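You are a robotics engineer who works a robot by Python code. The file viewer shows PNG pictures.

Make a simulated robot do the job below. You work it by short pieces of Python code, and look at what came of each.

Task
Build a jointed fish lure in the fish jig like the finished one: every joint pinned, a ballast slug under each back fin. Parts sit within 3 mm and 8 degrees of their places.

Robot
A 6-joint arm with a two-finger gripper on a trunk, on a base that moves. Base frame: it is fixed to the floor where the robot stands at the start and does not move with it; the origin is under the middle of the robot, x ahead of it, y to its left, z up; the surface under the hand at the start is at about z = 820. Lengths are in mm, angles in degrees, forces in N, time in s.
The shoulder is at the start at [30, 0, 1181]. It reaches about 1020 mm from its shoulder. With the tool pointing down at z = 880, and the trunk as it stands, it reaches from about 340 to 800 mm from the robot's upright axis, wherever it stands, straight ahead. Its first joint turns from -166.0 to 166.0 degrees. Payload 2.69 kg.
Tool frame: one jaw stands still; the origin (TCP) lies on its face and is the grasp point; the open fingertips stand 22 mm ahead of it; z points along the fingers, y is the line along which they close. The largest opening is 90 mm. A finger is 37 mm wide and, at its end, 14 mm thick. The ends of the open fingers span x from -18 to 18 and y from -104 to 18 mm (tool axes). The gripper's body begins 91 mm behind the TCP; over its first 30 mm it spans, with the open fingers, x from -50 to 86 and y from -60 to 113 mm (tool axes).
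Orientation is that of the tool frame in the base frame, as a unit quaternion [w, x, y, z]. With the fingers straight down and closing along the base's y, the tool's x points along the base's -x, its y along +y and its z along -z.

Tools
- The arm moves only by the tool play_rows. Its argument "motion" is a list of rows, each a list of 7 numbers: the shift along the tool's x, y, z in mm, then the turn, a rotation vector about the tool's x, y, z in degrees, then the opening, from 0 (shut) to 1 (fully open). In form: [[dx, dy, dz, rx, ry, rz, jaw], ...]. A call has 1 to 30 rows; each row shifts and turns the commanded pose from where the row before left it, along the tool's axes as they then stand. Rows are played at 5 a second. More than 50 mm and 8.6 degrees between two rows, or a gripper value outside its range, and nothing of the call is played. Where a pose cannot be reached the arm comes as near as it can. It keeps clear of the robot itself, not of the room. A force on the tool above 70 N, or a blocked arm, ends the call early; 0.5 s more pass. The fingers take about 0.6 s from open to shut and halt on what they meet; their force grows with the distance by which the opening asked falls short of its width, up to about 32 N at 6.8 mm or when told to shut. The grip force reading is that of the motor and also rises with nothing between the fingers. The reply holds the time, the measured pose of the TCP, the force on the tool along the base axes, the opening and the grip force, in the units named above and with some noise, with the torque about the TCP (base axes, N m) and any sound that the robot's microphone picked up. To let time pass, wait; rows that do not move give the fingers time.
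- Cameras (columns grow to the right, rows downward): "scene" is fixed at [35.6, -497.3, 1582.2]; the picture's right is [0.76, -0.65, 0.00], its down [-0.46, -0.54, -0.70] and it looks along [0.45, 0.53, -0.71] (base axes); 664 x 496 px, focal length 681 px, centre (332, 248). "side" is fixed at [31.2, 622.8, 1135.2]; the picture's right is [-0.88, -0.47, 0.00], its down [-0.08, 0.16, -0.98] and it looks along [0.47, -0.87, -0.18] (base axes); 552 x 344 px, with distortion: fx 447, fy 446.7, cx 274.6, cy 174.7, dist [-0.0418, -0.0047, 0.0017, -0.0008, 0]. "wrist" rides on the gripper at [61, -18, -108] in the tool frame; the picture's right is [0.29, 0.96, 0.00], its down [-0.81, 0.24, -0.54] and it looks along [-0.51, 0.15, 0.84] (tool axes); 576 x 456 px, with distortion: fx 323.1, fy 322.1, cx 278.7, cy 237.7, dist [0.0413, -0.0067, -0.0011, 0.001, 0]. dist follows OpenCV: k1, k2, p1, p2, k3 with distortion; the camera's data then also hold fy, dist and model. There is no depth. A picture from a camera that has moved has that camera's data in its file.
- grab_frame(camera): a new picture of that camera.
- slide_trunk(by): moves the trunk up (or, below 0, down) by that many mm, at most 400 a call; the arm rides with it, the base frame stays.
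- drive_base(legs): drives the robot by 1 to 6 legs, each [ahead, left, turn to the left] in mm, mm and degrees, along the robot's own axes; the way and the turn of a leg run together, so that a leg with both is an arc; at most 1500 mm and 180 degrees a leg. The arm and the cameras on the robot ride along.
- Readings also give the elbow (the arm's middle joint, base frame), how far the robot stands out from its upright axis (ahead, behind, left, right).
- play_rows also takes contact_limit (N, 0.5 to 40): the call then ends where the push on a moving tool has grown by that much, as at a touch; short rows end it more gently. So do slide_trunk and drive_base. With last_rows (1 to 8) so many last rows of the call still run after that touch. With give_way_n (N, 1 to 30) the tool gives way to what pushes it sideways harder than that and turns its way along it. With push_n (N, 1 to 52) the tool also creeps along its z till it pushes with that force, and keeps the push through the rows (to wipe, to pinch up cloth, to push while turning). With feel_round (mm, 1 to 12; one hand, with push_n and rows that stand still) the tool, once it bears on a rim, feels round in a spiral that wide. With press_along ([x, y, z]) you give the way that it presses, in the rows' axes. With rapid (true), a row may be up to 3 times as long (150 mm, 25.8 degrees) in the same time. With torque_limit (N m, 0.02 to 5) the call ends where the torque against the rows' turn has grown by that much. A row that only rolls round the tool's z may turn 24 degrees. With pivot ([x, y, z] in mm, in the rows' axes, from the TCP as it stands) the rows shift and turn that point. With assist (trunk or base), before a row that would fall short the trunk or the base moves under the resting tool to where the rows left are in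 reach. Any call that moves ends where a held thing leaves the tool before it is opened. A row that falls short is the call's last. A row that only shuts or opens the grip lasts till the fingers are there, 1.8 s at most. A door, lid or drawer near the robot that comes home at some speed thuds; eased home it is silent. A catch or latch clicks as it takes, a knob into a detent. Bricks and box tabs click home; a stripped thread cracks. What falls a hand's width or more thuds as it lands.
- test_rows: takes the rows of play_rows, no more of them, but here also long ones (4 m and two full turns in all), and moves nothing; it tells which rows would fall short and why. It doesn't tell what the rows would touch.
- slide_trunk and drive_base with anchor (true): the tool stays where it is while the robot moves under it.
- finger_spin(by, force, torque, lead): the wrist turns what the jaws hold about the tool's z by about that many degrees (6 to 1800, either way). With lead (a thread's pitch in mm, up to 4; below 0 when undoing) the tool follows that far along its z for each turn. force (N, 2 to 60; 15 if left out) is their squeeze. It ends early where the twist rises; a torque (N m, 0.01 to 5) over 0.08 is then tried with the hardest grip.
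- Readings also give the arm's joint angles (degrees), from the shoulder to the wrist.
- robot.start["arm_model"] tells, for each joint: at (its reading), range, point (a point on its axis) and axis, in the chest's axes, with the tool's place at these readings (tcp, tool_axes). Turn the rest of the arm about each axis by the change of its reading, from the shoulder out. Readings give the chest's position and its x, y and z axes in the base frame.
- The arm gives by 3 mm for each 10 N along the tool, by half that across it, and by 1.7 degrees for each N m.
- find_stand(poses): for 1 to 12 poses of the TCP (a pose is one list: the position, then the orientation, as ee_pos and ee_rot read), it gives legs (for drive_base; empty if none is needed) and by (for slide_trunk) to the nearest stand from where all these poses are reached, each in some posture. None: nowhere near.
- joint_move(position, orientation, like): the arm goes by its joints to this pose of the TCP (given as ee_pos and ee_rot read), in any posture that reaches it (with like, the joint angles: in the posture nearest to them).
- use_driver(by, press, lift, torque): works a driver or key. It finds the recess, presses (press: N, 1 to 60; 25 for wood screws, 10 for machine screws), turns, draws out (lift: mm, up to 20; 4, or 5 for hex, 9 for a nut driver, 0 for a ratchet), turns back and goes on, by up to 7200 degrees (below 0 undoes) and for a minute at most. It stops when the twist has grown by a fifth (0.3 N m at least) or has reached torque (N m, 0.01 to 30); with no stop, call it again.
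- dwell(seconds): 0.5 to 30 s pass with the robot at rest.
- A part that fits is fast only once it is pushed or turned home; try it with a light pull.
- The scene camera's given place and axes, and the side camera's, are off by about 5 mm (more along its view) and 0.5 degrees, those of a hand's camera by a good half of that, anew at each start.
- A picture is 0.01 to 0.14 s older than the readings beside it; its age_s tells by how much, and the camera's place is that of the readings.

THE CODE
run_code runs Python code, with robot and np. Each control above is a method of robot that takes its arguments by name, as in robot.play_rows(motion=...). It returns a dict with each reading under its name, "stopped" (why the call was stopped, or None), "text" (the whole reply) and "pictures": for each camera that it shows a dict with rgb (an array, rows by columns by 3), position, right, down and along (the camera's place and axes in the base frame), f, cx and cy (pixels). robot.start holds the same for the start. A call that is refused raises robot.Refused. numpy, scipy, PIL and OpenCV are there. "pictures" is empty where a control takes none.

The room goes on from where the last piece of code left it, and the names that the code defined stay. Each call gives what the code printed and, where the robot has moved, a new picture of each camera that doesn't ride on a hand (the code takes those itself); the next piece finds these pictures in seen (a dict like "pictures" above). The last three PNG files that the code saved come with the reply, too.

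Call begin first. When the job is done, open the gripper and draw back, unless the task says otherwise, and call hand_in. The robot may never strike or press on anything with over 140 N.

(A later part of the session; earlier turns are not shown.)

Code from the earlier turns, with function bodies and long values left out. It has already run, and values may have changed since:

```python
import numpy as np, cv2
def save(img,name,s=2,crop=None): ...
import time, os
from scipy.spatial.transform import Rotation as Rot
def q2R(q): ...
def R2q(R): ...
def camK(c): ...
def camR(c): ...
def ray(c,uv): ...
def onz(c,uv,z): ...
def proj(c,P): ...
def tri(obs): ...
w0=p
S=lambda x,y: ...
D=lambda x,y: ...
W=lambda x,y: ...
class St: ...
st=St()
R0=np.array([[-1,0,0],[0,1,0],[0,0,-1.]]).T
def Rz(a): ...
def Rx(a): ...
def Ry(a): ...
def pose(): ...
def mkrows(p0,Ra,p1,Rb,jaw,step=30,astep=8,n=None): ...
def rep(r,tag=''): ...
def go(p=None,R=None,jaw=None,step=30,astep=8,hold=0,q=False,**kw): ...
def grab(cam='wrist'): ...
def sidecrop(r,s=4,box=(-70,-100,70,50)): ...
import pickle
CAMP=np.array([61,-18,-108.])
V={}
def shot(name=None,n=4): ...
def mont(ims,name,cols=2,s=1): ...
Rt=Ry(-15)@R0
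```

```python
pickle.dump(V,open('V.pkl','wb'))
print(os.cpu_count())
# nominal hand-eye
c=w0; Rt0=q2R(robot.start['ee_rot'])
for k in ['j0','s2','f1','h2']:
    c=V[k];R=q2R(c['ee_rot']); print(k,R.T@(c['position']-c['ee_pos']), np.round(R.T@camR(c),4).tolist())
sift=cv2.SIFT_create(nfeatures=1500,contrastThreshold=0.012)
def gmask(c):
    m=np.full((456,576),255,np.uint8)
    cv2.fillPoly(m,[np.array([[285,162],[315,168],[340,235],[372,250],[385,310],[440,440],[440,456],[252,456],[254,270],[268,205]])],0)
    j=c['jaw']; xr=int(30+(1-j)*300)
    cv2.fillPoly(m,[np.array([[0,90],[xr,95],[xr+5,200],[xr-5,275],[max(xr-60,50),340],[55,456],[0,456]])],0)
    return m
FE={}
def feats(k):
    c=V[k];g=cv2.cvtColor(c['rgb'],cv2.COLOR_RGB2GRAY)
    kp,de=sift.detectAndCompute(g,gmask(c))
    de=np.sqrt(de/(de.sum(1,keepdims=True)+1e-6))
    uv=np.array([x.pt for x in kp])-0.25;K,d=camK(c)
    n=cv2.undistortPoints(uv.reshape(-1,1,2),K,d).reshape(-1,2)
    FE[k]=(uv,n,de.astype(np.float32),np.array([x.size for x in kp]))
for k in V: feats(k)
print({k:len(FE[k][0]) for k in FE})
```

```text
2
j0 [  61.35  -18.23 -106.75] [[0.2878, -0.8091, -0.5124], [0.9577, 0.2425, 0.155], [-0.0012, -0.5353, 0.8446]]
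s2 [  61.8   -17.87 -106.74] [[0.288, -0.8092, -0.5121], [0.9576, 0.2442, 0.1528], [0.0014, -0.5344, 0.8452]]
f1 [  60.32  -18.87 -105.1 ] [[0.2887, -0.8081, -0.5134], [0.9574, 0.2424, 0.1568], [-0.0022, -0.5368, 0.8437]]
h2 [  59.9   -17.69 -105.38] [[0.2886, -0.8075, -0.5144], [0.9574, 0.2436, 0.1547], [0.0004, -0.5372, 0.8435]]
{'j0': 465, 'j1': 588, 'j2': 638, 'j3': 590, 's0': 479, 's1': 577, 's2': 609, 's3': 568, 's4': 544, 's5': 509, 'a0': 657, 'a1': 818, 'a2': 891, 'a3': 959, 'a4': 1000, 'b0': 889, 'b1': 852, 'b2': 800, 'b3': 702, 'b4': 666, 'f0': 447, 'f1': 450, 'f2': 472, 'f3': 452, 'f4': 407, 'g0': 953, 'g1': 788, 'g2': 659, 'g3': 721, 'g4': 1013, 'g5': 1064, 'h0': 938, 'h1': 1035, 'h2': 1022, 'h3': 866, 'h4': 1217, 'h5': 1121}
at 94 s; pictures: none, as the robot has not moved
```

```python
D1=np.array([q2R(c['ee_rot']).T@(c['position']-c['ee_pos']) for c in V.values()]);print('cam in tool',D1.mean(0),D1.std(0))
D2=np.array([c['cR'].T@(c['position']-c['cp']) for c in V.values()]);
RC=Rot.from_matrix([q2R(c['ee_rot']).T@camR(c) for c in V.values()]).mean().as_matrix(); print(np.round(RC,4))
E=np.array([c['position']-camR(c)@RC.T@CAMP-c['cp'] for c in V.values()]);print('camTCP-cp',E.mean(0),E.std(0))
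E=np.array([c['ee_pos']-c['cp'] for c in V.values()]);print('ee-cp',E.mean(0),E.std(0))
def match(a,b,gate=4.0):
    ua,na,da,sa=FE[a];ub,nb,db,sb=FE[b];ca,cb=V[a],V[b]
    Ra,Rb_=camR(ca),camR(cb);t=cb['position']-ca['position']
    if np.linalg.norm(t)<15: return []
    va=np.c_[na,np.ones(len(na))]@Ra.T;vb=np.c_[nb,np.ones(len(nb))]@Rb_.T
    va/=np.linalg.norm(va,axis=1)[:,None];vb/=np.linalg.norm(vb,axis=1)[:,None]
    nn=np.cross(va,t);nn/=np.linalg.norm(nn,axis=1)[:,None]
    e=np.abs(nn@vb.T)*323
    d=np.sqrt(np.maximum(2-2*da@db.T,0))
    cs=va@vb.T;ta=(va@t)[:,None];tb=(vb@t)[None,:]
    s=(ta-cs*tb)/(1-cs**2+1e-9);z=ca['position'][2]+s*va[:,2:3]
    ok=(e<gate*2.5)&(s>80)&(z>810)&(z<1060)&(s<600)
    d2=np.where(ok,d,9)
    j=d2.argmin(1);out=[]
    for i in range(len(j)):
        v=d2[i,j[i]]
        if v>0.42 or e[i,j[i]]>gate or d2[:,j[i]].argmin()!=i: continue
        far=np.linalg.norm(ub-ub[j[i]],axis=1)>3
        if v<0.8*d2[i][far].min(): out.append((i,j[i]))
    return out
import itertools
t0=time.time();M={}
for a,b in itertools.combinations(V,2):
    if np.linalg.norm(V[a]['position']-V[b]['position'])<260:
        m=match(a,b)
        if len(m)>=6: M[a,b]=m
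print(time.time()-t0,len(M),sum(map(len,M.values())))
```

```text
cam in tool [  61.34  -18.72 -107.03] [1.01 0.87 0.96]
[[ 0.29 -0.81 -0.51]
 [ 0.96  0.24  0.15]
 [ 0.   -0.54  0.84]]
camTCP-cp [ 0.03 -0.39  1.17] [1.01 1.17 0.9 ]
ee-cp [-0.67  0.32  2.02] [1.18 1.12 1.05]
12.117364168167114 264 13755
at 94 s; pictures: none, as the robot has not moved
```

```python
import scipy.sparse as sp, scipy.sparse.linalg as spl
def tracks(M):
    par={}
    def f(x):
        while par.setdefault(x,x)!=x:
            par[x]=par[par[x]];x=par[x]
        return x
    for (a,b),m in M.items():
        for i,j in m: par[f((a,i))]=f((b,j))
    T={}
    for x in list(par): T.setdefault(f(x),[]).append(x)
    return list(T.values())
def skew(v):
    z=np.zeros(len(v));return np.stack([np.stack([z,-v[:,2],v[:,1]],1),np.stack([v[:,2],z,-v[:,0]],1),np.stack([-v[:,1],v[:,0],z],1)],1)
def BA(keys,T,it=12):
    ki={k:i for i,k in enumerate(keys)};nc=len(keys)
    C0=np.array([V[k]['position'] for k in keys]);Rm=np.array([camR(V[k]) for k in keys])
    C=C0.copy();R=Rm.copy();he=np.zeros(6)
    oc=[];op=[];on=[];P=[];sz=[]
    for t in T:
        if len(set(k for k,i in t))<3 or len(t)>1.3*len(set(k for k,i in t))+1: continue
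        t=list({k:(k,i) for k,i in t}.values())
        while len(t)>=3:
            X,e=tri([(V[k],FE[k][0][i]) for k,i in t])
            if max(e)<6: break
            t.pop(int(np.argmax(e)))
        if len(t)<3: continue
        for k,i in t: oc.append(ki[k]);op.append(len(P));on.append(FE[k][1][i]);sz.append(FE[k][3][i])
        P.append(X)
    oc=np.array(oc);op=np.array(op);on=np.array(on);P=np.array(P);sz=np.array(sz);n=len(oc);N=6*nc+6+3*len(P)
    sg=np.maximum(0.35,sz*0.1)
    for _ in range(it):
        X=np.einsum('nji,nj->ni',R[oc],P[op]-C[oc]);r=(X[:,:2]/X[:,2:]-on)*323
        e=np.linalg.norm(r,axis=1);w=1/sg/np.sqrt(1+(e/sg/(1.5 if _>3 else 5))**2)
        Jx=np.zeros((n,2,3));Jx[:,0,0]=Jx[:,1,1]=1/X[:,2];Jx[:,:,2]=-X[:,:2]/X[:,2:]**2;Jx*=323*w[:,None,None]
        Jp=np.einsum('nij,nkj->nik',Jx,R[oc]);Jr=Jx@skew(X)
        vals=np.concatenate([-Jp,Jr,Jp],2)
        cols=np.concatenate([6*oc[:,None]+np.arange(6),6*nc+6+3*op[:,None]+np.arange(3)],1)
        J=sp.csr_matrix((vals.ravel(),(np.repeat(np.arange(2*n),9),np.repeat(cols[:,None],2,1).ravel())),shape=(2*n,N))
        A=sp.lil_matrix((6*nc+6,N));b=np.zeros(6*nc+6);sr=np.radians(0.15)
        for i in range(nc):
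            b[6*i:6*i+3]=(C[i]-C0[i]-Rm[i]@he[:3])/0.8;A[6*i:6*i+3,6*i:6*i+3]=np.eye(3)/0.8;A[6*i:6*i+3,6*nc:6*nc+3]=-Rm[i]/0.8
            b[6*i+3:6*i+6]=(Rot.from_matrix(Rm[i].T@R[i]).as_rotvec()-he[3:])/sr;A[6*i+3:6*i+6,6*i+3:6*i+6]=np.eye(3)/sr;A[6*i+3:6*i+6,6*nc+3:6*nc+6]=-np.eye(3)/sr
        s=np.array([3,3,3]+[np.radians(.4)]*3);b[6*nc:]=he/s;A[6*nc:,6*nc:6*nc+6]=np.diag(1/s)
        J=sp.vstack([J,A.tocsr()]);rr=np.r_[(r*w[:,None]).ravel(),b]
        d=-spl.spsolve((J.T@J+1e-5*sp.eye(N)).tocsc(),J.T@rr)
        dc=d[:6*nc].reshape(-1,6);C+=dc[:,:3];R=R@Rot.from_rotvec(dc[:,3:]).as_matrix();he+=d[6*nc:6*nc+6];P+=d[6*nc+6:].reshape(-1,3)
    print('pts',len(P),'obs',n,'med err',np.median(e),'he',he[:3],np.degrees(he[3:]))
    return C,R,he,P,b[:6*nc].reshape(-1,6)*np.array([.8]*3+[.15]*3),(oc,op,e)
keys=list(V);T=tracks(M);t0=time.time()
C_,R_,he,P_,res,ob=BA(keys,T);print(time.time()-t0)
for i,k in enumerate(keys):
    c=V[k]
    Rtool=R_[i]@Rot.from_rotvec(he[3:]).as_matrix().T@RC.T; tcp=C_[i]-R_[i]@he[:3]-Rtool@CAMP
    print(k,(ob[0]==i).sum(),res[i],' tcp-cp',tcp-c['cp'],np.degrees(Rot.from_matrix(Rtool@c['cR'].T).as_rotvec()))
```

```text
pts 1617 obs 7028 med err 0.26245286645998667 he [ 2.38  0.18 -2.09] [-0.37 -0.2   0.07]
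87.00139999389648
j0 59 [ 0.81  0.56  0.59 -0.   -0.03 -0.06]  tcp-cp [-0.39 -0.58  0.91] [-0.05 -0.15  0.18]
j1 82 [-0.39 -1.42  0.    0.04 -0.02 -0.03]  tcp-cp [ 0.7  -1.02  1.2 ] [-0.07 -0.14  0.26]
j2 82 [-0.7  -0.91 -0.07  0.05 -0.02  0.01]  tcp-cp [ 1.02 -1.15  1.3 ] [-0.1  -0.12  0.19]
j3 87 [-0.4   0.33  0.24  0.11 -0.04 -0.06]  tcp-cp [ 1.17 -1.18  1.51] [-0.19 -0.14  0.18]
s0 74 [ 0.32  0.53 -0.15  0.06 -0.05  0.01]  tcp-cp [ 1.11 -0.91  1.41] [-0.1  -0.14  0.17]
s1 133 [ 0.92 -0.48 -0.   -0.01 -0.03  0.03]  tcp-cp [ 1.42 -0.63  1.39] [-0.1  -0.06  0.21]
s2 171 [-0.14  0.18  0.05 -0.02  0.01 -0.09]  tcp-cp [ 1.1  -1.33  2.41] [-0.13 -0.05  0.25]
s3 131 [ 1.32  0.79 -0.52  0.04  0.05 -0.01]  tcp-cp [ 0.9  -0.35  1.02] [-0.15 -0.02  0.16]
s4 127 [-0.14 -0.1   0.27  0.04 -0.09 -0.07]  tcp-cp [ 0.6  -0.27  0.62] [-0.12 -0.11  0.17]
s5 99 [-0.17 -0.13  0.59 -0.01  0.05  0.01]  tcp-cp [-0.29  0.45  0.32] [-0.15 -0.07  0.14]
a0 166 [ 0.11  0.87 -0.8  -0.02 -0.03  0.06]  tcp-cp [-0.71  0.4   0.81] [-0.11  0.05  0.22]
a1 256 [-0.45  0.9  -0.01 -0.12  0.03  0.1 ]  tcp-cp [-0.18 -0.96  2.15] [-0.06  0.01  0.19]
a2 302 [ 0.57  0.15 -0.93 -0.06 -0.01  0.03]  tcp-cp [ 0.33 -1.86 -0.66] [-0.03 -0.03  0.19]
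a3 287 [ 0.12  0.47 -0.81 -0.08 -0.02 -0.03]  tcp-cp [-0.24 -0.69  0.84] [-0.06 -0.02  0.2 ]
a4 230 [-0.03 -0.31  0.32 -0.06 -0.02  0.11]  tcp-cp [0.98 0.51 0.12] [-0.01 -0.01  0.2 ]
b0 161 [-0.19 -0.16  0.22 -0.05  0.05  0.12]  tcp-cp [ 1.38 -0.31  0.65] [0.   0.06 0.21]
b1 190 [-0.05 -0.92 -0.    0.1   0.02 -0.02]  tcp-cp [0.43 0.89 0.83] [-0.07  0.02  0.18]
b2 233 [-0.36 -0.84  0.29  0.03  0.03  0.01]  tcp-cp [-0.62  1.35  0.53] [-0.08  0.07  0.2 ]
b3 198 [-0.05  0.18  1.26 -0.01  0.01 -0.01]  tcp-cp [-0.89  0.62  1.22] [-0.06  0.04  0.17]
b4 145 [-0.67 -0.25 -1.09 -0.04  0.02 -0.  ]  tcp-cp [-1.18  0.3   0.18] [-0.05  0.04  0.21]
f0 159 [ 0.83 -0.24 -0.47 -0.07  0.   -0.13]  tcp-cp [-0.39 -0.34  1.65] [-0.06 -0.17  0.36]
f1 172 [-0.78  0.29  0.47 -0.05 -0.01 -0.08]  tcp-cp [-1.05 -1.06  2.58] [ 0.02 -0.11  0.41]
f2 166 [ 0.29  0.26 -0.15  0.04 -0.05  0.13]  tcp-cp [ 0.81 -1.24  3.78] [ 0.05 -0.07  0.33]
f3 165 [-0.18 -0.56 -0.12  0.06 -0.06  0.1 ]  tcp-cp [0.06 0.5  1.81] [ 0.02 -0.12  0.36]
f4 142 [ 0.01 -0.11  0.22 -0.11  0.1  -0.03]  tcp-cp [0.39 0.58 2.26] [-0.01 -0.17  0.38]
g0 302 [ 0.11  0.27 -0.65  0.06  0.01 -0.03]  tcp-cp [-0.96  0.83  1.31] [-0.04 -0.09  0.38]
g1 217 [-0.3   0.42  0.44 -0.04  0.04 -0.02]  tcp-cp [ 0.53 -1.28 -0.08] [ 0.03 -0.09  0.37]
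g2 133 [-0.05  0.59 -0.2   0.06  0.   -0.02]  tcp-cp [ 0.43  0.05 -0.02] [ 0.01 -0.    0.36]
g3 181 [-0.88 -0.2   0.24 -0.02 -0.11 -0.06]  tcp-cp [ 0.86 -1.19  1.5 ] [ 0.01 -0.08  0.34]
g4 389 [ 0.4   0.13  0.41  0.   -0.02  0.  ]  tcp-cp [-1.05 -0.12  2.21] [-0.02 -0.11  0.37]
g5 304 [ 0.1  -0.61  0.36 -0.04  0.02  0.04]  tcp-cp [-2.05  0.98  1.11] [-0.09 -0.1   0.36]
h0 221 [-1.03  0.51 -0.4   0.03  0.07  0.08]  tcp-cp [-1.82 -1.66  1.31] [-0.04 -0.18  0.36]
h1 355 [ 0.28  0.07  0.81 -0.04  0.05  0.  ]  tcp-cp [-0.69 -2.54  1.97] [ 0.   -0.2   0.37]
h2 285 [-0.92 -0.23  0.02  0.02  0.02  0.09]  tcp-cp [ 0.09 -0.82  1.81] [-0.02 -0.17  0.34]
h3 183 [ 1.27 -0.28  0.79 -0.03  0.02 -0.09]  tcp-cp [-0.86 -0.19  1.05] [ 0.04 -0.14  0.34]
h4 208 [-0.66  0.13 -0.74  0.04  0.02 -0.11]  tcp-cp [-0.19  0.94  0.29] [-0.02 -0.37  0.23]
h5 233 [ 1.08  0.11 -0.5   0.05 -0.02  0.03]  tcp-cp [ 0.46 -0.71  0.72] [0.03 0.32 0.03]
at 94 s; pictures: none, as the robot has not moved
```

```python
def setpose(c,C,R):
    if 'raw' not in c: c['raw']=(c['position'].copy(),camR(c))
    c['position']=C.copy();c['right'],c['down'],c['along']=R[:,0].copy(),R[:,1].copy(),R[:,2].copy()
for i,k in enumerate(keys): setpose(V[k],C_[i],R_[i])
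RHE=RC@Rot.from_rotvec(he[3:]).as_matrix(); PHE=CAMP+RC@he[:3]
print('hand-eye',PHE,RHE)
def toolpose(c):
    R=camR(c)@RHE.T; return c['position']-R@PHE,R
def projf(c,P):
    X=(P-c['position'])@camR(c);K,d=camK(c)
    x=X[...,0]/X[...,2];y=X[...,1]/X[...,2];r2=np.minimum(x*x+y*y,2.5);k=1+d[0]*r2+d[1]*r2*r2
    xd=x*k+2*d[2]*x*y+d[3]*(r2+2*x*x);yd=y*k+d[2]*(r2+2*y*y)+2*d[3]*x*y
    return np.stack([K[0,0]*xd+K[0,2],K[1,1]*yd+K[1,2]],-1)
def ortho(c,ax,val,ra,rb,s=8,grid=10,gain=1.0,lab=None):
    # ax 'z': horizontal=y (decreasing to right), vertical=x (up);  'x': horizontal=y decreasing, vertical z ; 'y': horizontal=x, vertical z
    a=np.arange(ra[0],ra[1],np.sign(ra[1]-ra[0])/s);b=np.arange(rb[1],rb[0],-1/s)
    A,B=np.meshgrid(a,b);Cc=np.full_like(A,val)
    P={'z':np.stack([B,A,Cc],-1),'x':np.stack([Cc,A,B],-1),'y':np.stack([A,Cc,B],-1)}[ax]
    uv=projf(c,P).astype(np.float32)
    im=cv2.remap(c['rgb'],uv[...,0],uv[...,1],cv2.INTER_CUBIC)
    if gain!=1: im=np.clip(im.astype(float)*gain,0,255).astype(np.uint8)
    if grid:
        ov=im.copy()
        for g in np.arange(np.ceil(min(ra)/grid)*grid,max(ra),grid):
            x=int(round(abs(g-ra[0])*s));cv2.line(ov,(x,0),(x,len(b)),(0,255,255),1);cv2.putText(im,'%g'%g,(x+2,12),0,0.4,(255,255,255),1);cv2.putText(ov,'%g'%g,(x+2,12),0,0.4,(255,255,255),1)
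        for g in np.arange(np.ceil(min(rb)/grid)*grid,max(rb),grid):
            y=int(round((rb[1]-g)*s));cv2.line(ov,(0,y),(len(a),y),(0,255,255),1);cv2.putText(im,'%g'%g,(2,y-2),0,0.4,(255,255,255),1);cv2.putText(ov,'%g'%g,(2,y-2),0,0.4,(255,255,255),1)
        im=cv2.addWeighted(im,0.7,ov,0.3,0)
    if lab: cv2.putText(im,lab,(40,32),0,0.6,(255,255,0),2)
    return im
U=lambda x,y,ox,oy,s:(575-((x-ox+.5)/s-.5),455-((y-oy+.5)/s-.5))
print('nose ring',tri([(V['f0'],U(369,376,0,0,1.6)),(V['f1'],U(1163,344,922,0,1.6)),(V['f2'],U(118,1045,0,730,1.6)),(V['f3'],U(252,442,0,0,1.6)),(V['f4'],U(1296,480,922,0,1.6))]))
print('tail',tri([(V['f1'],U(1817,614,922,0,1.6)),(V['f2'],U(724,1297,0,730,1.6)),(V['f3'],U(888,724,0,0,1.6))]))
print('fin2',tri([(V['f0'],U(677,321,0,0,1.6)),(V['f1'],U(1439,287,922,0,1.6)),(V['f3'],U(522,400,0,0,1.6)),(V['f4'],U(1594,442,922,0,1.6))]))
```

```text
hand-eye [  62.61  -16.   -109.87] [[ 0.29 -0.81 -0.52]
 [ 0.96  0.24  0.15]
 [ 0.   -0.54  0.84]]
nose ring (array([768.1 ,  68.03, 949.73]), [0.4, 0.4, 0.1, 0.3, 0.1])
tail (array([ 771.65, -210.26,  913.43]), [0.3, 0.5, 0.4])
fin2 (array([ 770.28,  -46.11, 1001.36]), [0.2, 0.6, 0.7, 0.1])
at 94 s; pictures: none, as the robot has not moved
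```

```python
mont([ortho(V['f4'],'x',769.5,(80,-160),(915,1010),7),ortho(V['g4'],'x',769.5,(80,-160),(915,1010),7)],'a.png',1)
mont([ortho(V[k],'z',846,(70,-190),(340,410),6,gain=1.3,lab=k) for k in ['j1','j2','j3']],'b.png',1)
```

```text
at 94 s; pictures: a.png, b.png
```

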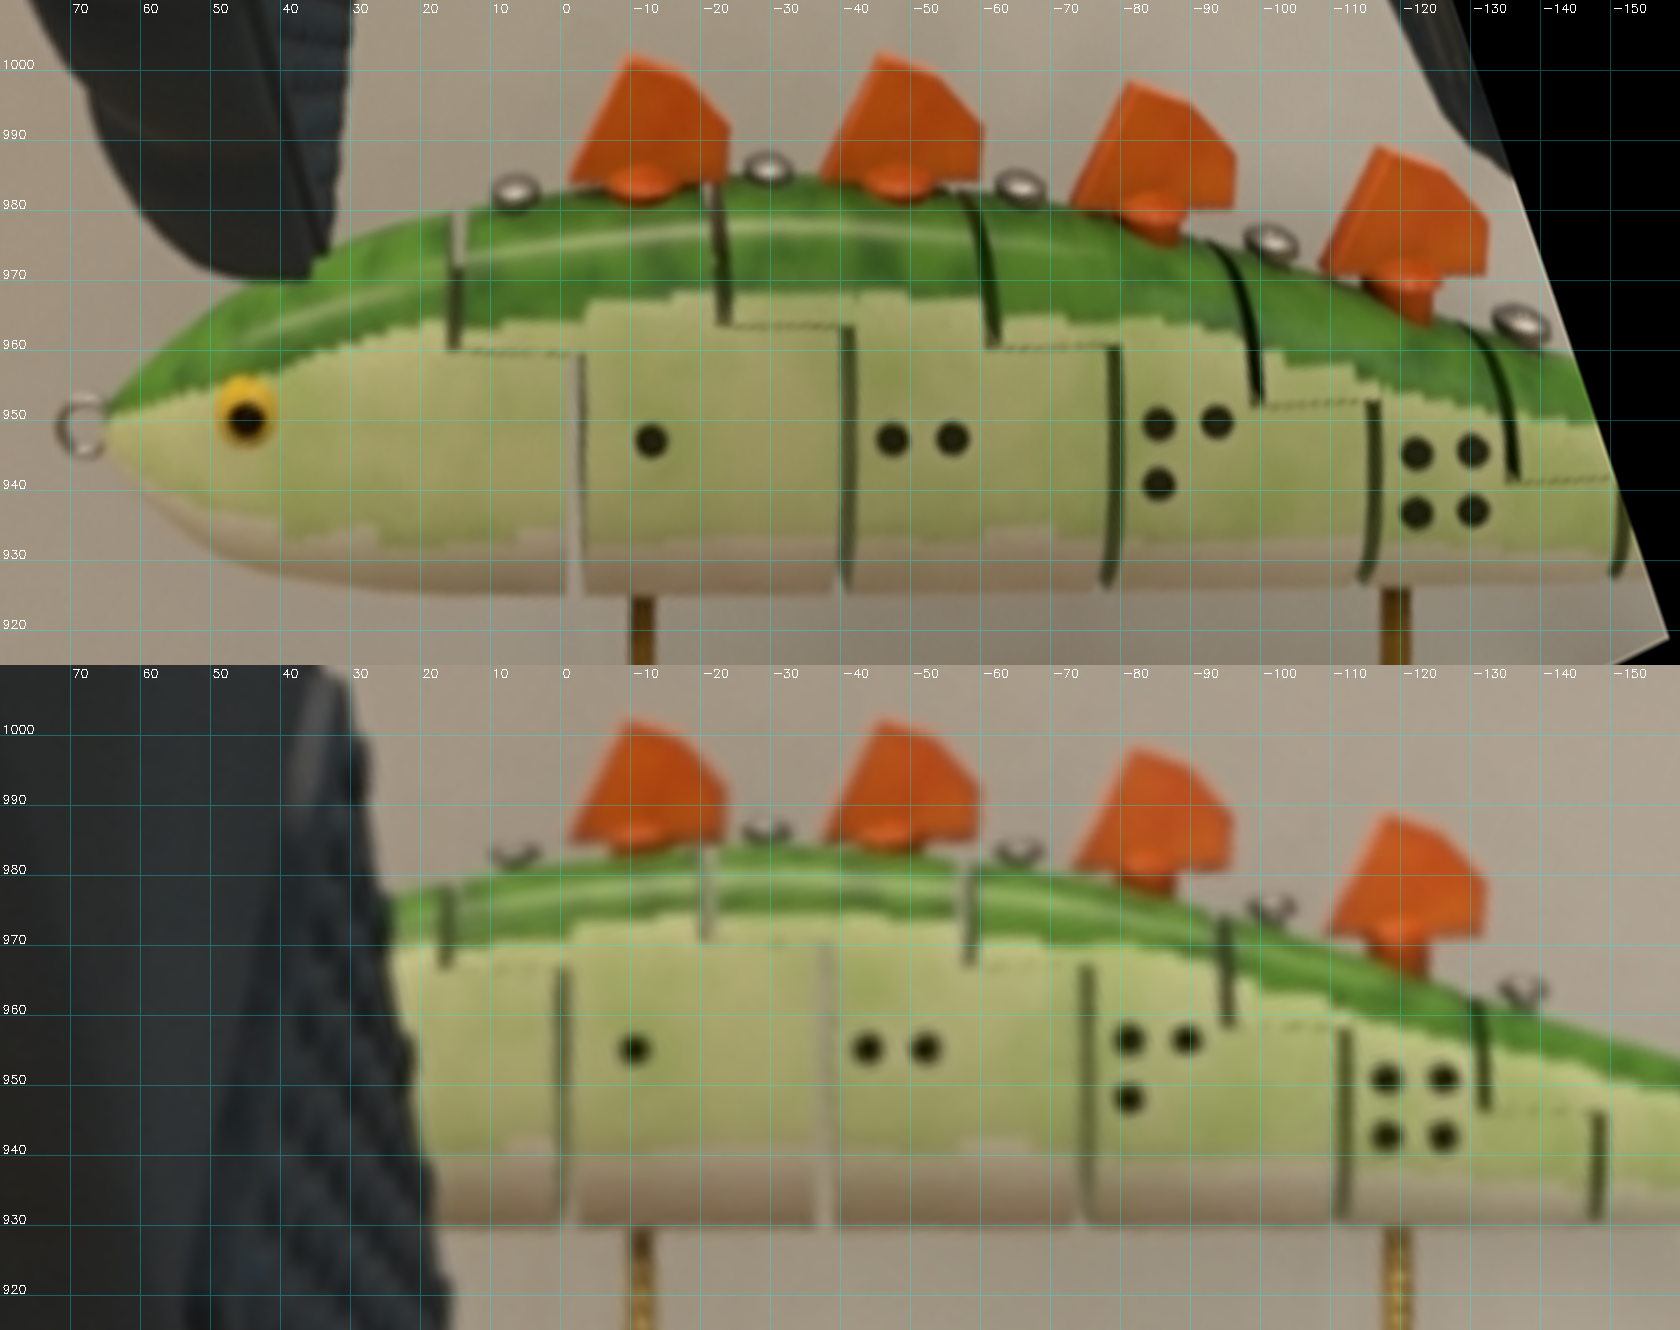

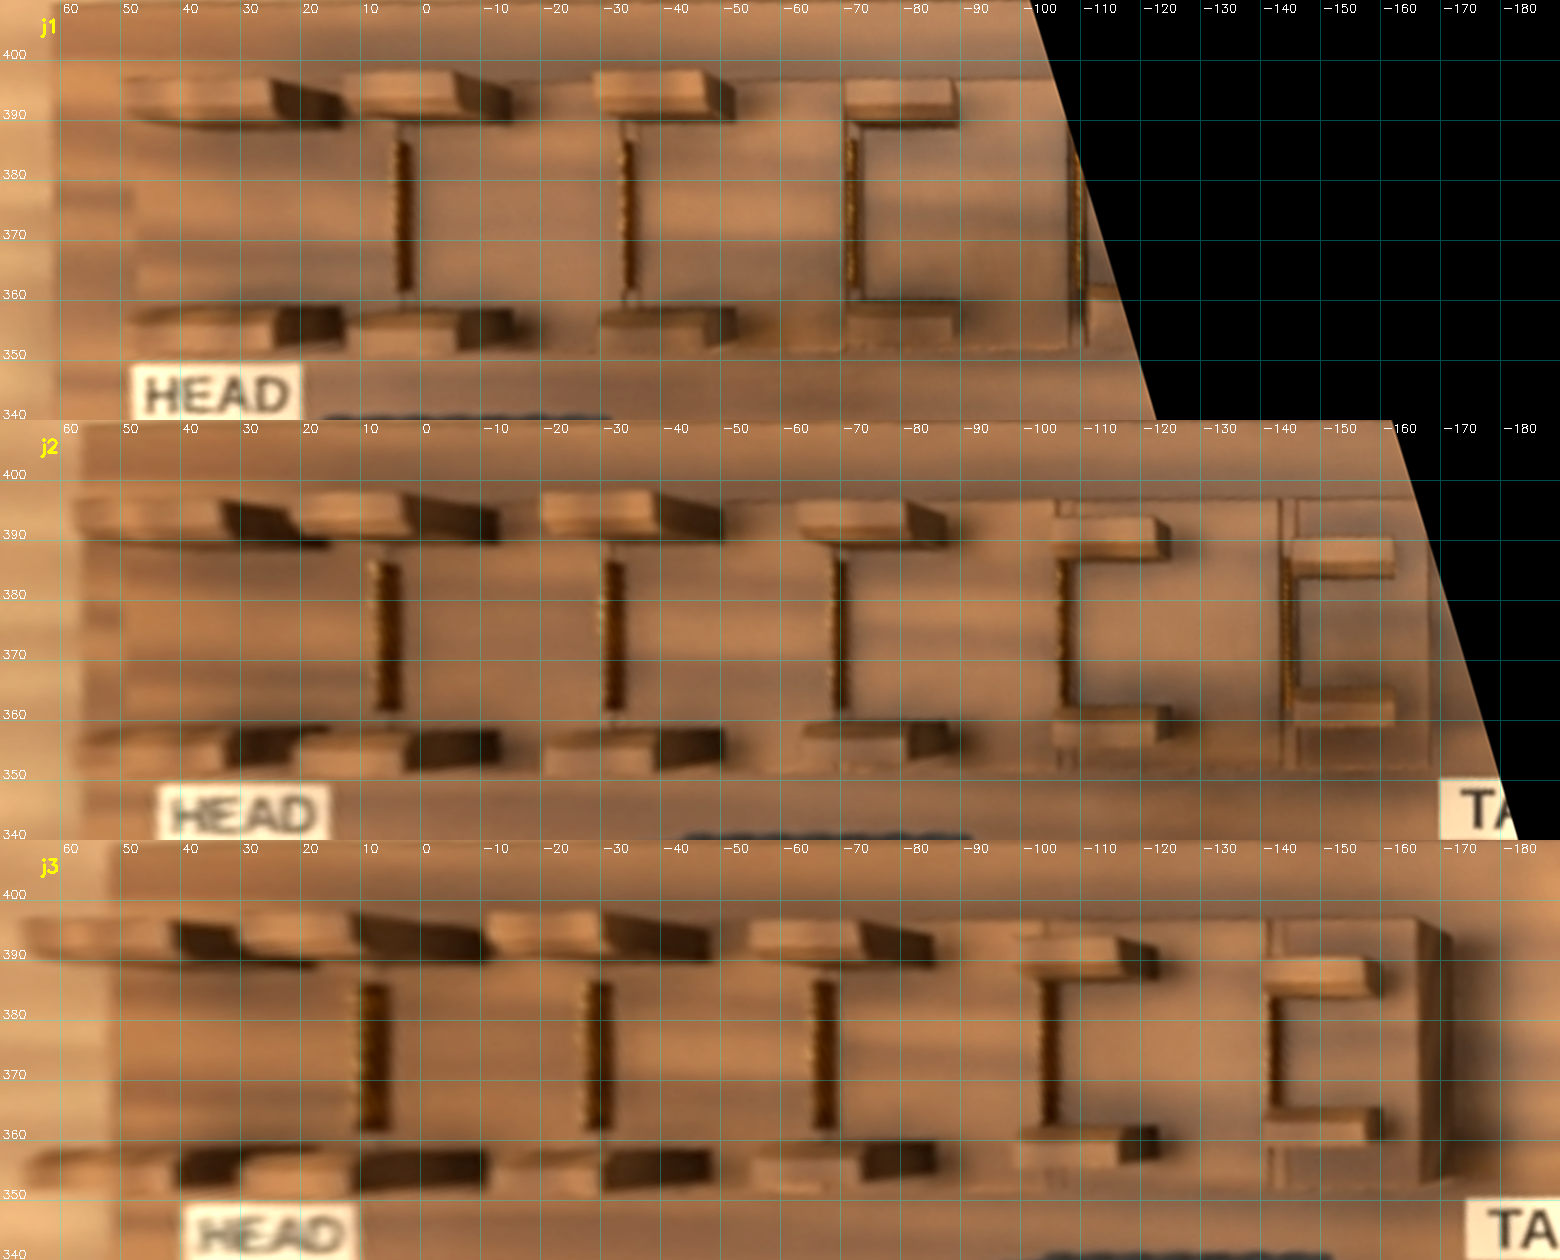

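```python
mont([ortho(V[k],'z',853,(60,-180),(345,405),7,gain=1.4,lab=k) for k in ['j0','j1','j2','j3']],'a.png',1)
mont([ortho(V[k],'x',358.5,(60,-180),(820,880),7,gain=1.7,lab=k) for k in ['h4','h5']]+[ortho(V[k],'x',390,(60,-180),(830,880),7,gain=1.7,lab=k) for k in ['h4','h5']],'b.png',1)
```

```text
at 94 s; pictures: a.png, b.png
```

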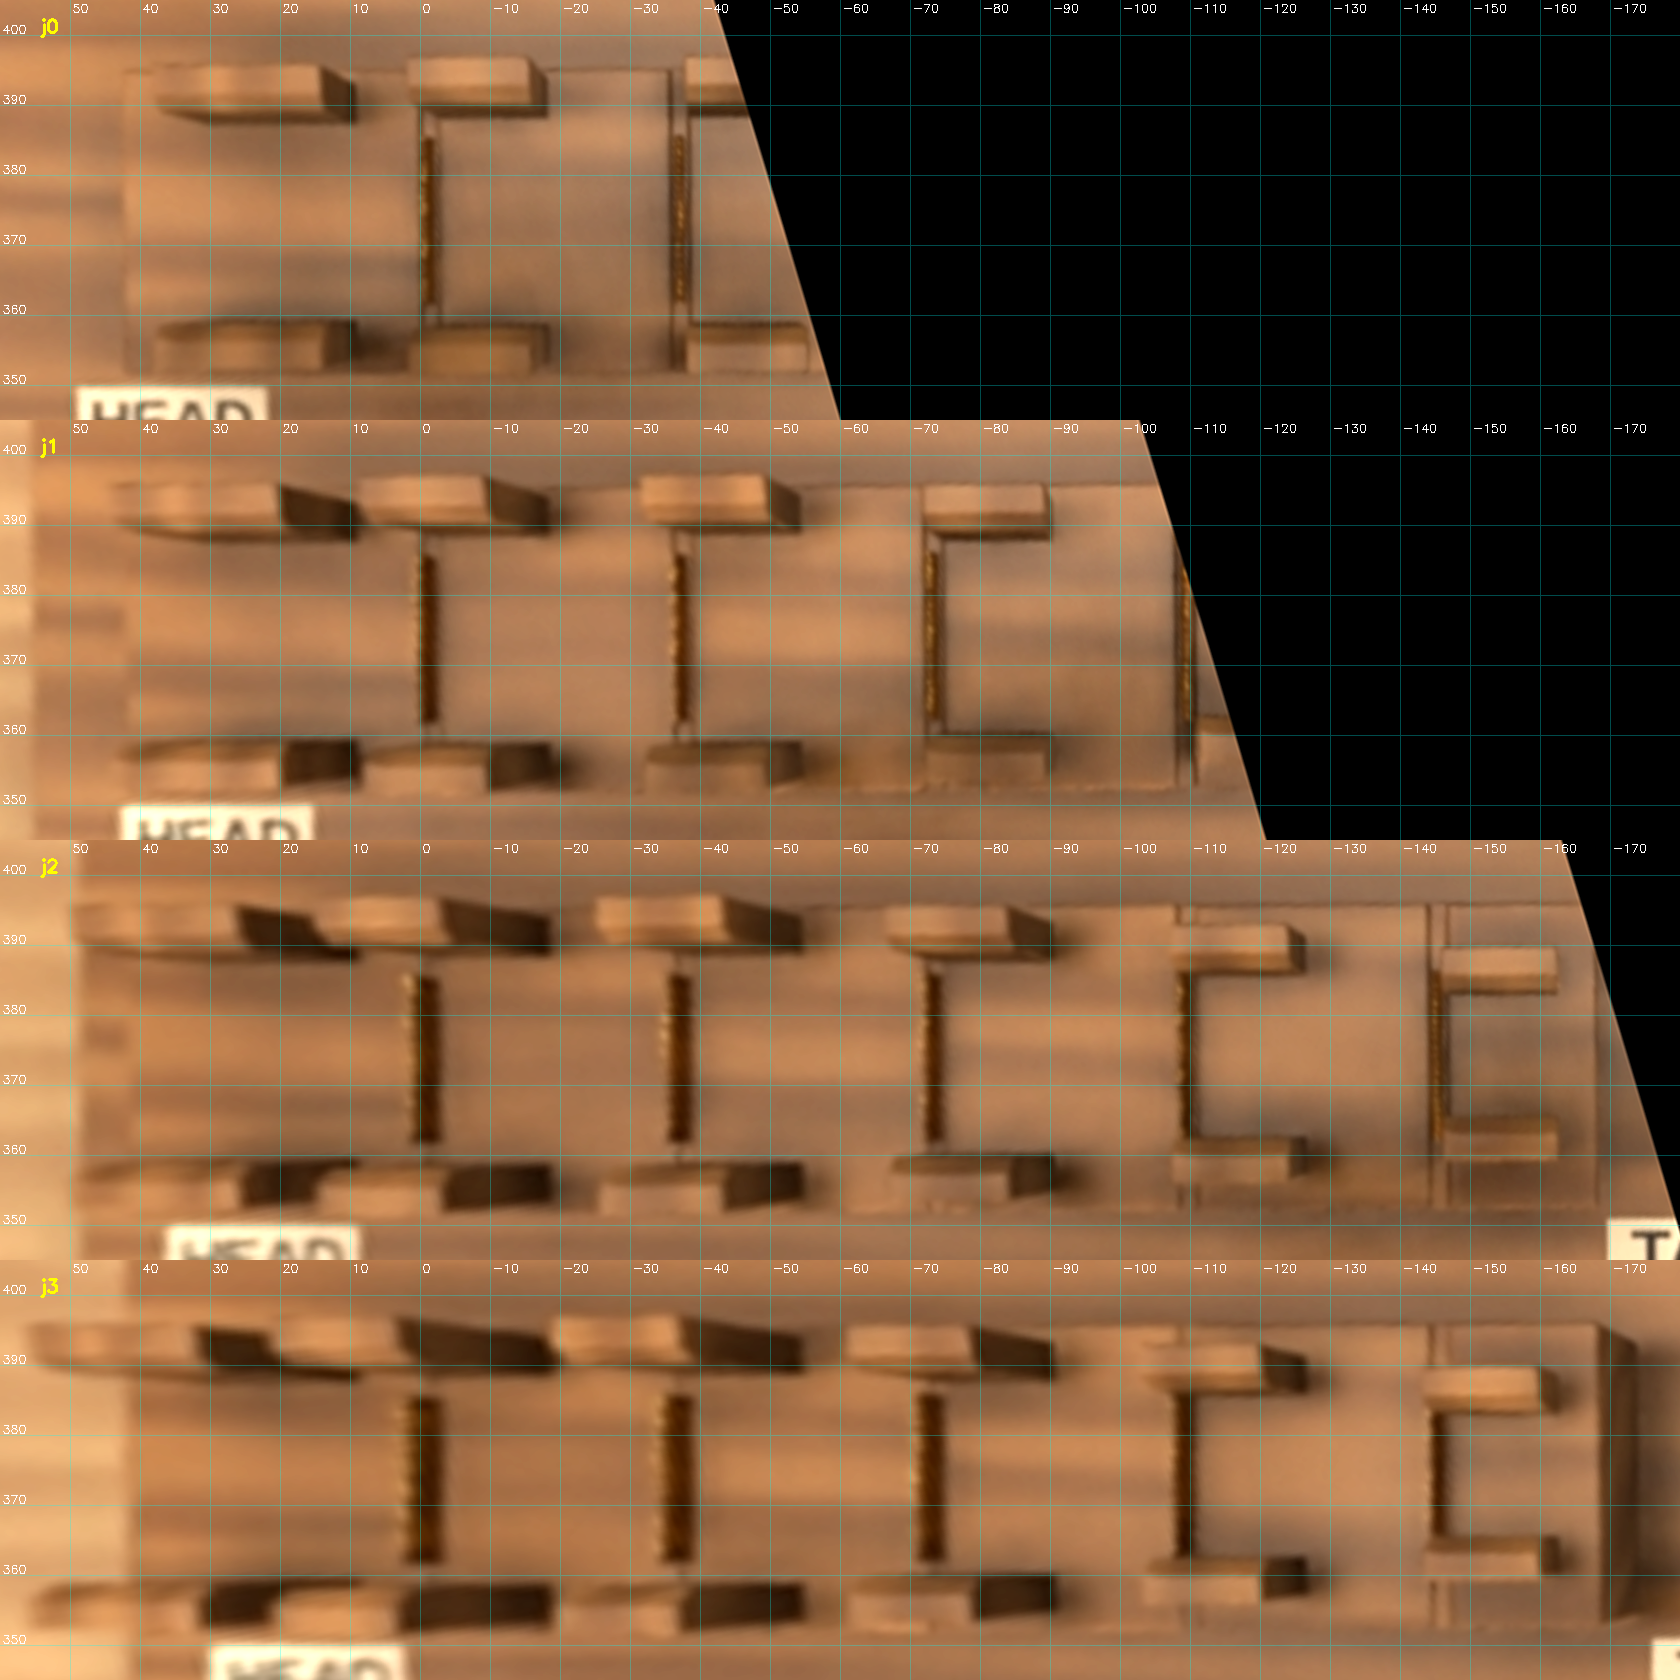

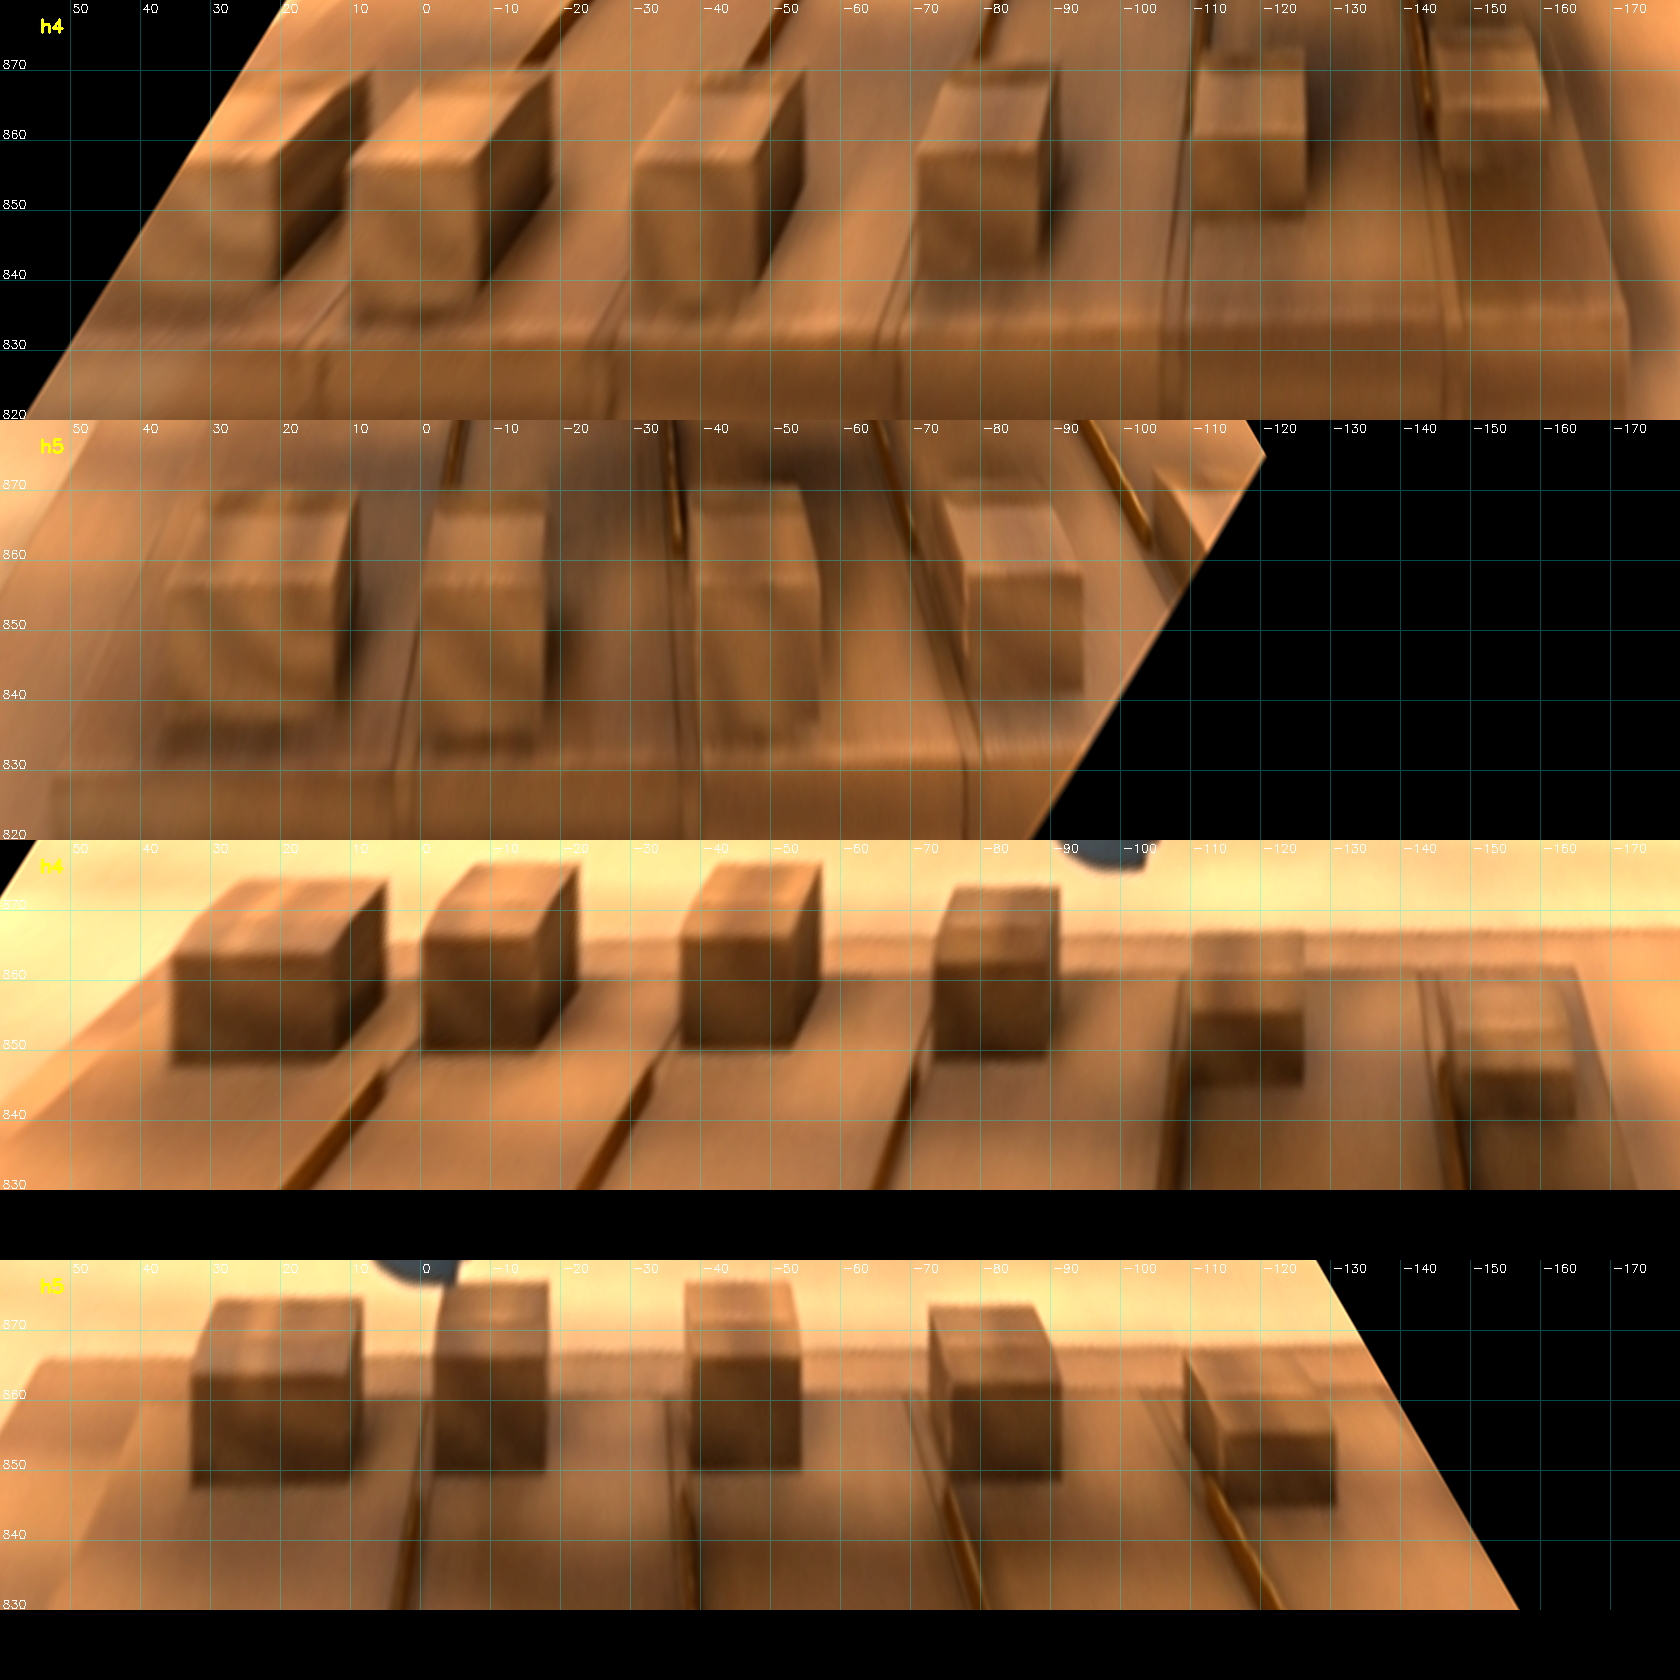

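```python
def Q(x,y): # montage 3 cols, 1.1 scale, not flipped
    return (((x%634)+.5)/1.1-.5,((y%502)+.5)/1.1-.5)
def blob(c,uv,r=6,dark=True):
    g=cv2.cvtColor(c['rgb'],cv2.COLOR_RGB2GRAY).astype(float);u,v=uv
    for _ in range(4):
        yy,xx=np.mgrid[int(v)-r-1:int(v)+r+2,int(u)-r-1:int(u)+r+2];ok=(yy>=0)&(xx>=0)&(yy<g.shape[0])&(xx<g.shape[1])
        yy,xx=yy[ok],xx[ok];p=g[yy,xx]*(1 if dark else -1);m=np.hypot(xx-u,yy-v)<=r
        lo,hi=np.percentile(p[m],5),np.percentile(p[m],80);w=np.clip(((lo+hi)/2-p)/(hi-lo)*4+.5,0,1)*m
        u,v=(w*xx).sum()/w.sum(),(w*yy).sum()/w.sum()
    return (u,v)
H={}
def T3(name,L,r=6,ref=True):
    obs=[(V[k],blob(V[k],Q(*uv),r) if ref else Q(*uv)) for k,uv in L];P,e=tri(obs);H[name]=P;print(name,P,e)
T3('2rear',[('a0',(235,167)),('a1',(848,279)),('a2',(1468,352)),('a3',(189,905)),('a4',(816,948))],5)
T3('2slug',[('a0',(222,213)),('a1',(838,319)),('a2',(1460,389))],11)
T3('2pin',[('a0',(215,245)),('a1',(831,341))],5)
T3('4rear',[('a1',(898,38)),('a2',(1508,167)),('a3',(221,757)),('a4',(843,824)),('b3',(402,630))],6)
T3('4slug',[('a2',(1495,212)),('a3',(210,797)),('b3',(395,673)),('b4',(1089,541))],12)
T3('4pin',[('a1',(875,132)),('a2',(1488,247)),('a3',(203,825)),('b3',(383,709)),('b4',(1072,589))],6)
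T3('1rear',[('a4',(870,660)),('b1',(1058,117)),('b0',(374,229)),('a3',(263,508))],6)
T3('1slug',[('a4',(859,704)),('b1',(1047,162)),('a3',(252,560))],12)
T3('1pin',[('a4',(852,735)),('b1',(1032,195)),('a3',(241,612)),('b2',(1726,59))],6)
T3('hrear',[('a3',(39,578)),('a4',(687,704)),('b0',(211,262)),('b1',(860,167)),('b2',(1515,30))],6)
T3('tpin',[('a0',(49,87)),('a1',(698,225)),('b3',(208,777)),('b4',(857,693)),('b2',(1465,340))],5)
for k in ['g1','g2','g3','b0','h2','h3']: print(k,proj(V[k],[[645,-215,880]]))
```

```text
2rear [567.77  67.55 889.67] [2.3, 0.8, 2.4, 2.3, 3.7]
2slug [568.34  88.48 900.86] [0.1, 0.1, 0.1]
2pin [568.14 106.46 902.04] [0.2, 0.2]
4rear [568.87 -54.89 868.2 ] [0.6, 0.7, 1.2, 1.9, 1.8]
4slug [568.8  -36.62 883.81] [0.3, 0.3, 0.0, 0.7]
4pin [568.83 -18.56 890.18] [0.7, 0.2, 0.3, 0.4, 0.2]
1rear [ 570.04 -185.07  888.84] [0.9, 0.6, 0.3, 1.5]
1slug [ 569.03 -167.53  900.48] [1.4, 1.7, 3.5]
1pin [ 569.48 -148.75  898.17] [0.4, 0.2, 0.8, 0.2]
hrear [ 655.   -133.32  883.45] [0.7, 0.1, 0.3, 0.6, 1.1]
tpin [653.55  62.4  877.69] [0.4, 0.2, 0.0, 0.1, 0.2]
g1 [[10.85 59.38]]
g2 [[167.81 109.03]]
g3 [[177.95 170.57]]
b0 [[232.69 119.86]]
h2 [[ 67.81 255.97]]
h3 [[179.84 281.54]]
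at 94 s; pictures: none, as the robot has not moved
```

```python
c=V['b0']
for n,uv,z in [('3rear',(249,59),879),('3slug',(234,106),895),('3pin',(226,148),899)]:
    print(n,onz(c,blob(c,Q(*uv),7 if 'slug' not in n else 13),z))
ims=[]
for k,cx,cy,z,n in [('b1',655,-108,883.5,'head'),('b2',655,-108,883.5,'head'),('a4',569.5,-167,889,'1'),('a3',569.5,-167,889,'1'),('a0',568,88,889,'2'),('b0',655,-222,880,'3'),('a1',569,-37,868,'4'),('b4',654,25,870,'tail')]:
    ims.append(ortho(V[k],'z',z,(cy+50,cy-50),(cx-25,cx+25),8,lab=n+' '+k,gain=1.2))
mont(ims,'a.png',2)
ims=[]
for k,cx,cy,n in [('g1',655,-108,'head'),('h2',655,-108,'head'),('g3',569.5,-167,'1'),('h2',569.5,-167,'1'),('g5',568,88,'2'),('g2',655,-222,'3'),('h1',569,-37,'4'),('g0',654,15,'tail')]:
    ims.append(ortho(V[k],'x',cx-(14 if n!='tail' else 0),(cy+55,cy-55),(835,915),6,lab=n+' '+k,gain=1.2))
mont(ims,'b.png',2)
```

```text
3rear [ 655.14 -244.55  879.  ]
3slug [ 654.86 -227.01  895.  ]
3pin [ 655.09 -208.6   899.  ]
at 94 s; pictures: a.png, b.png
```

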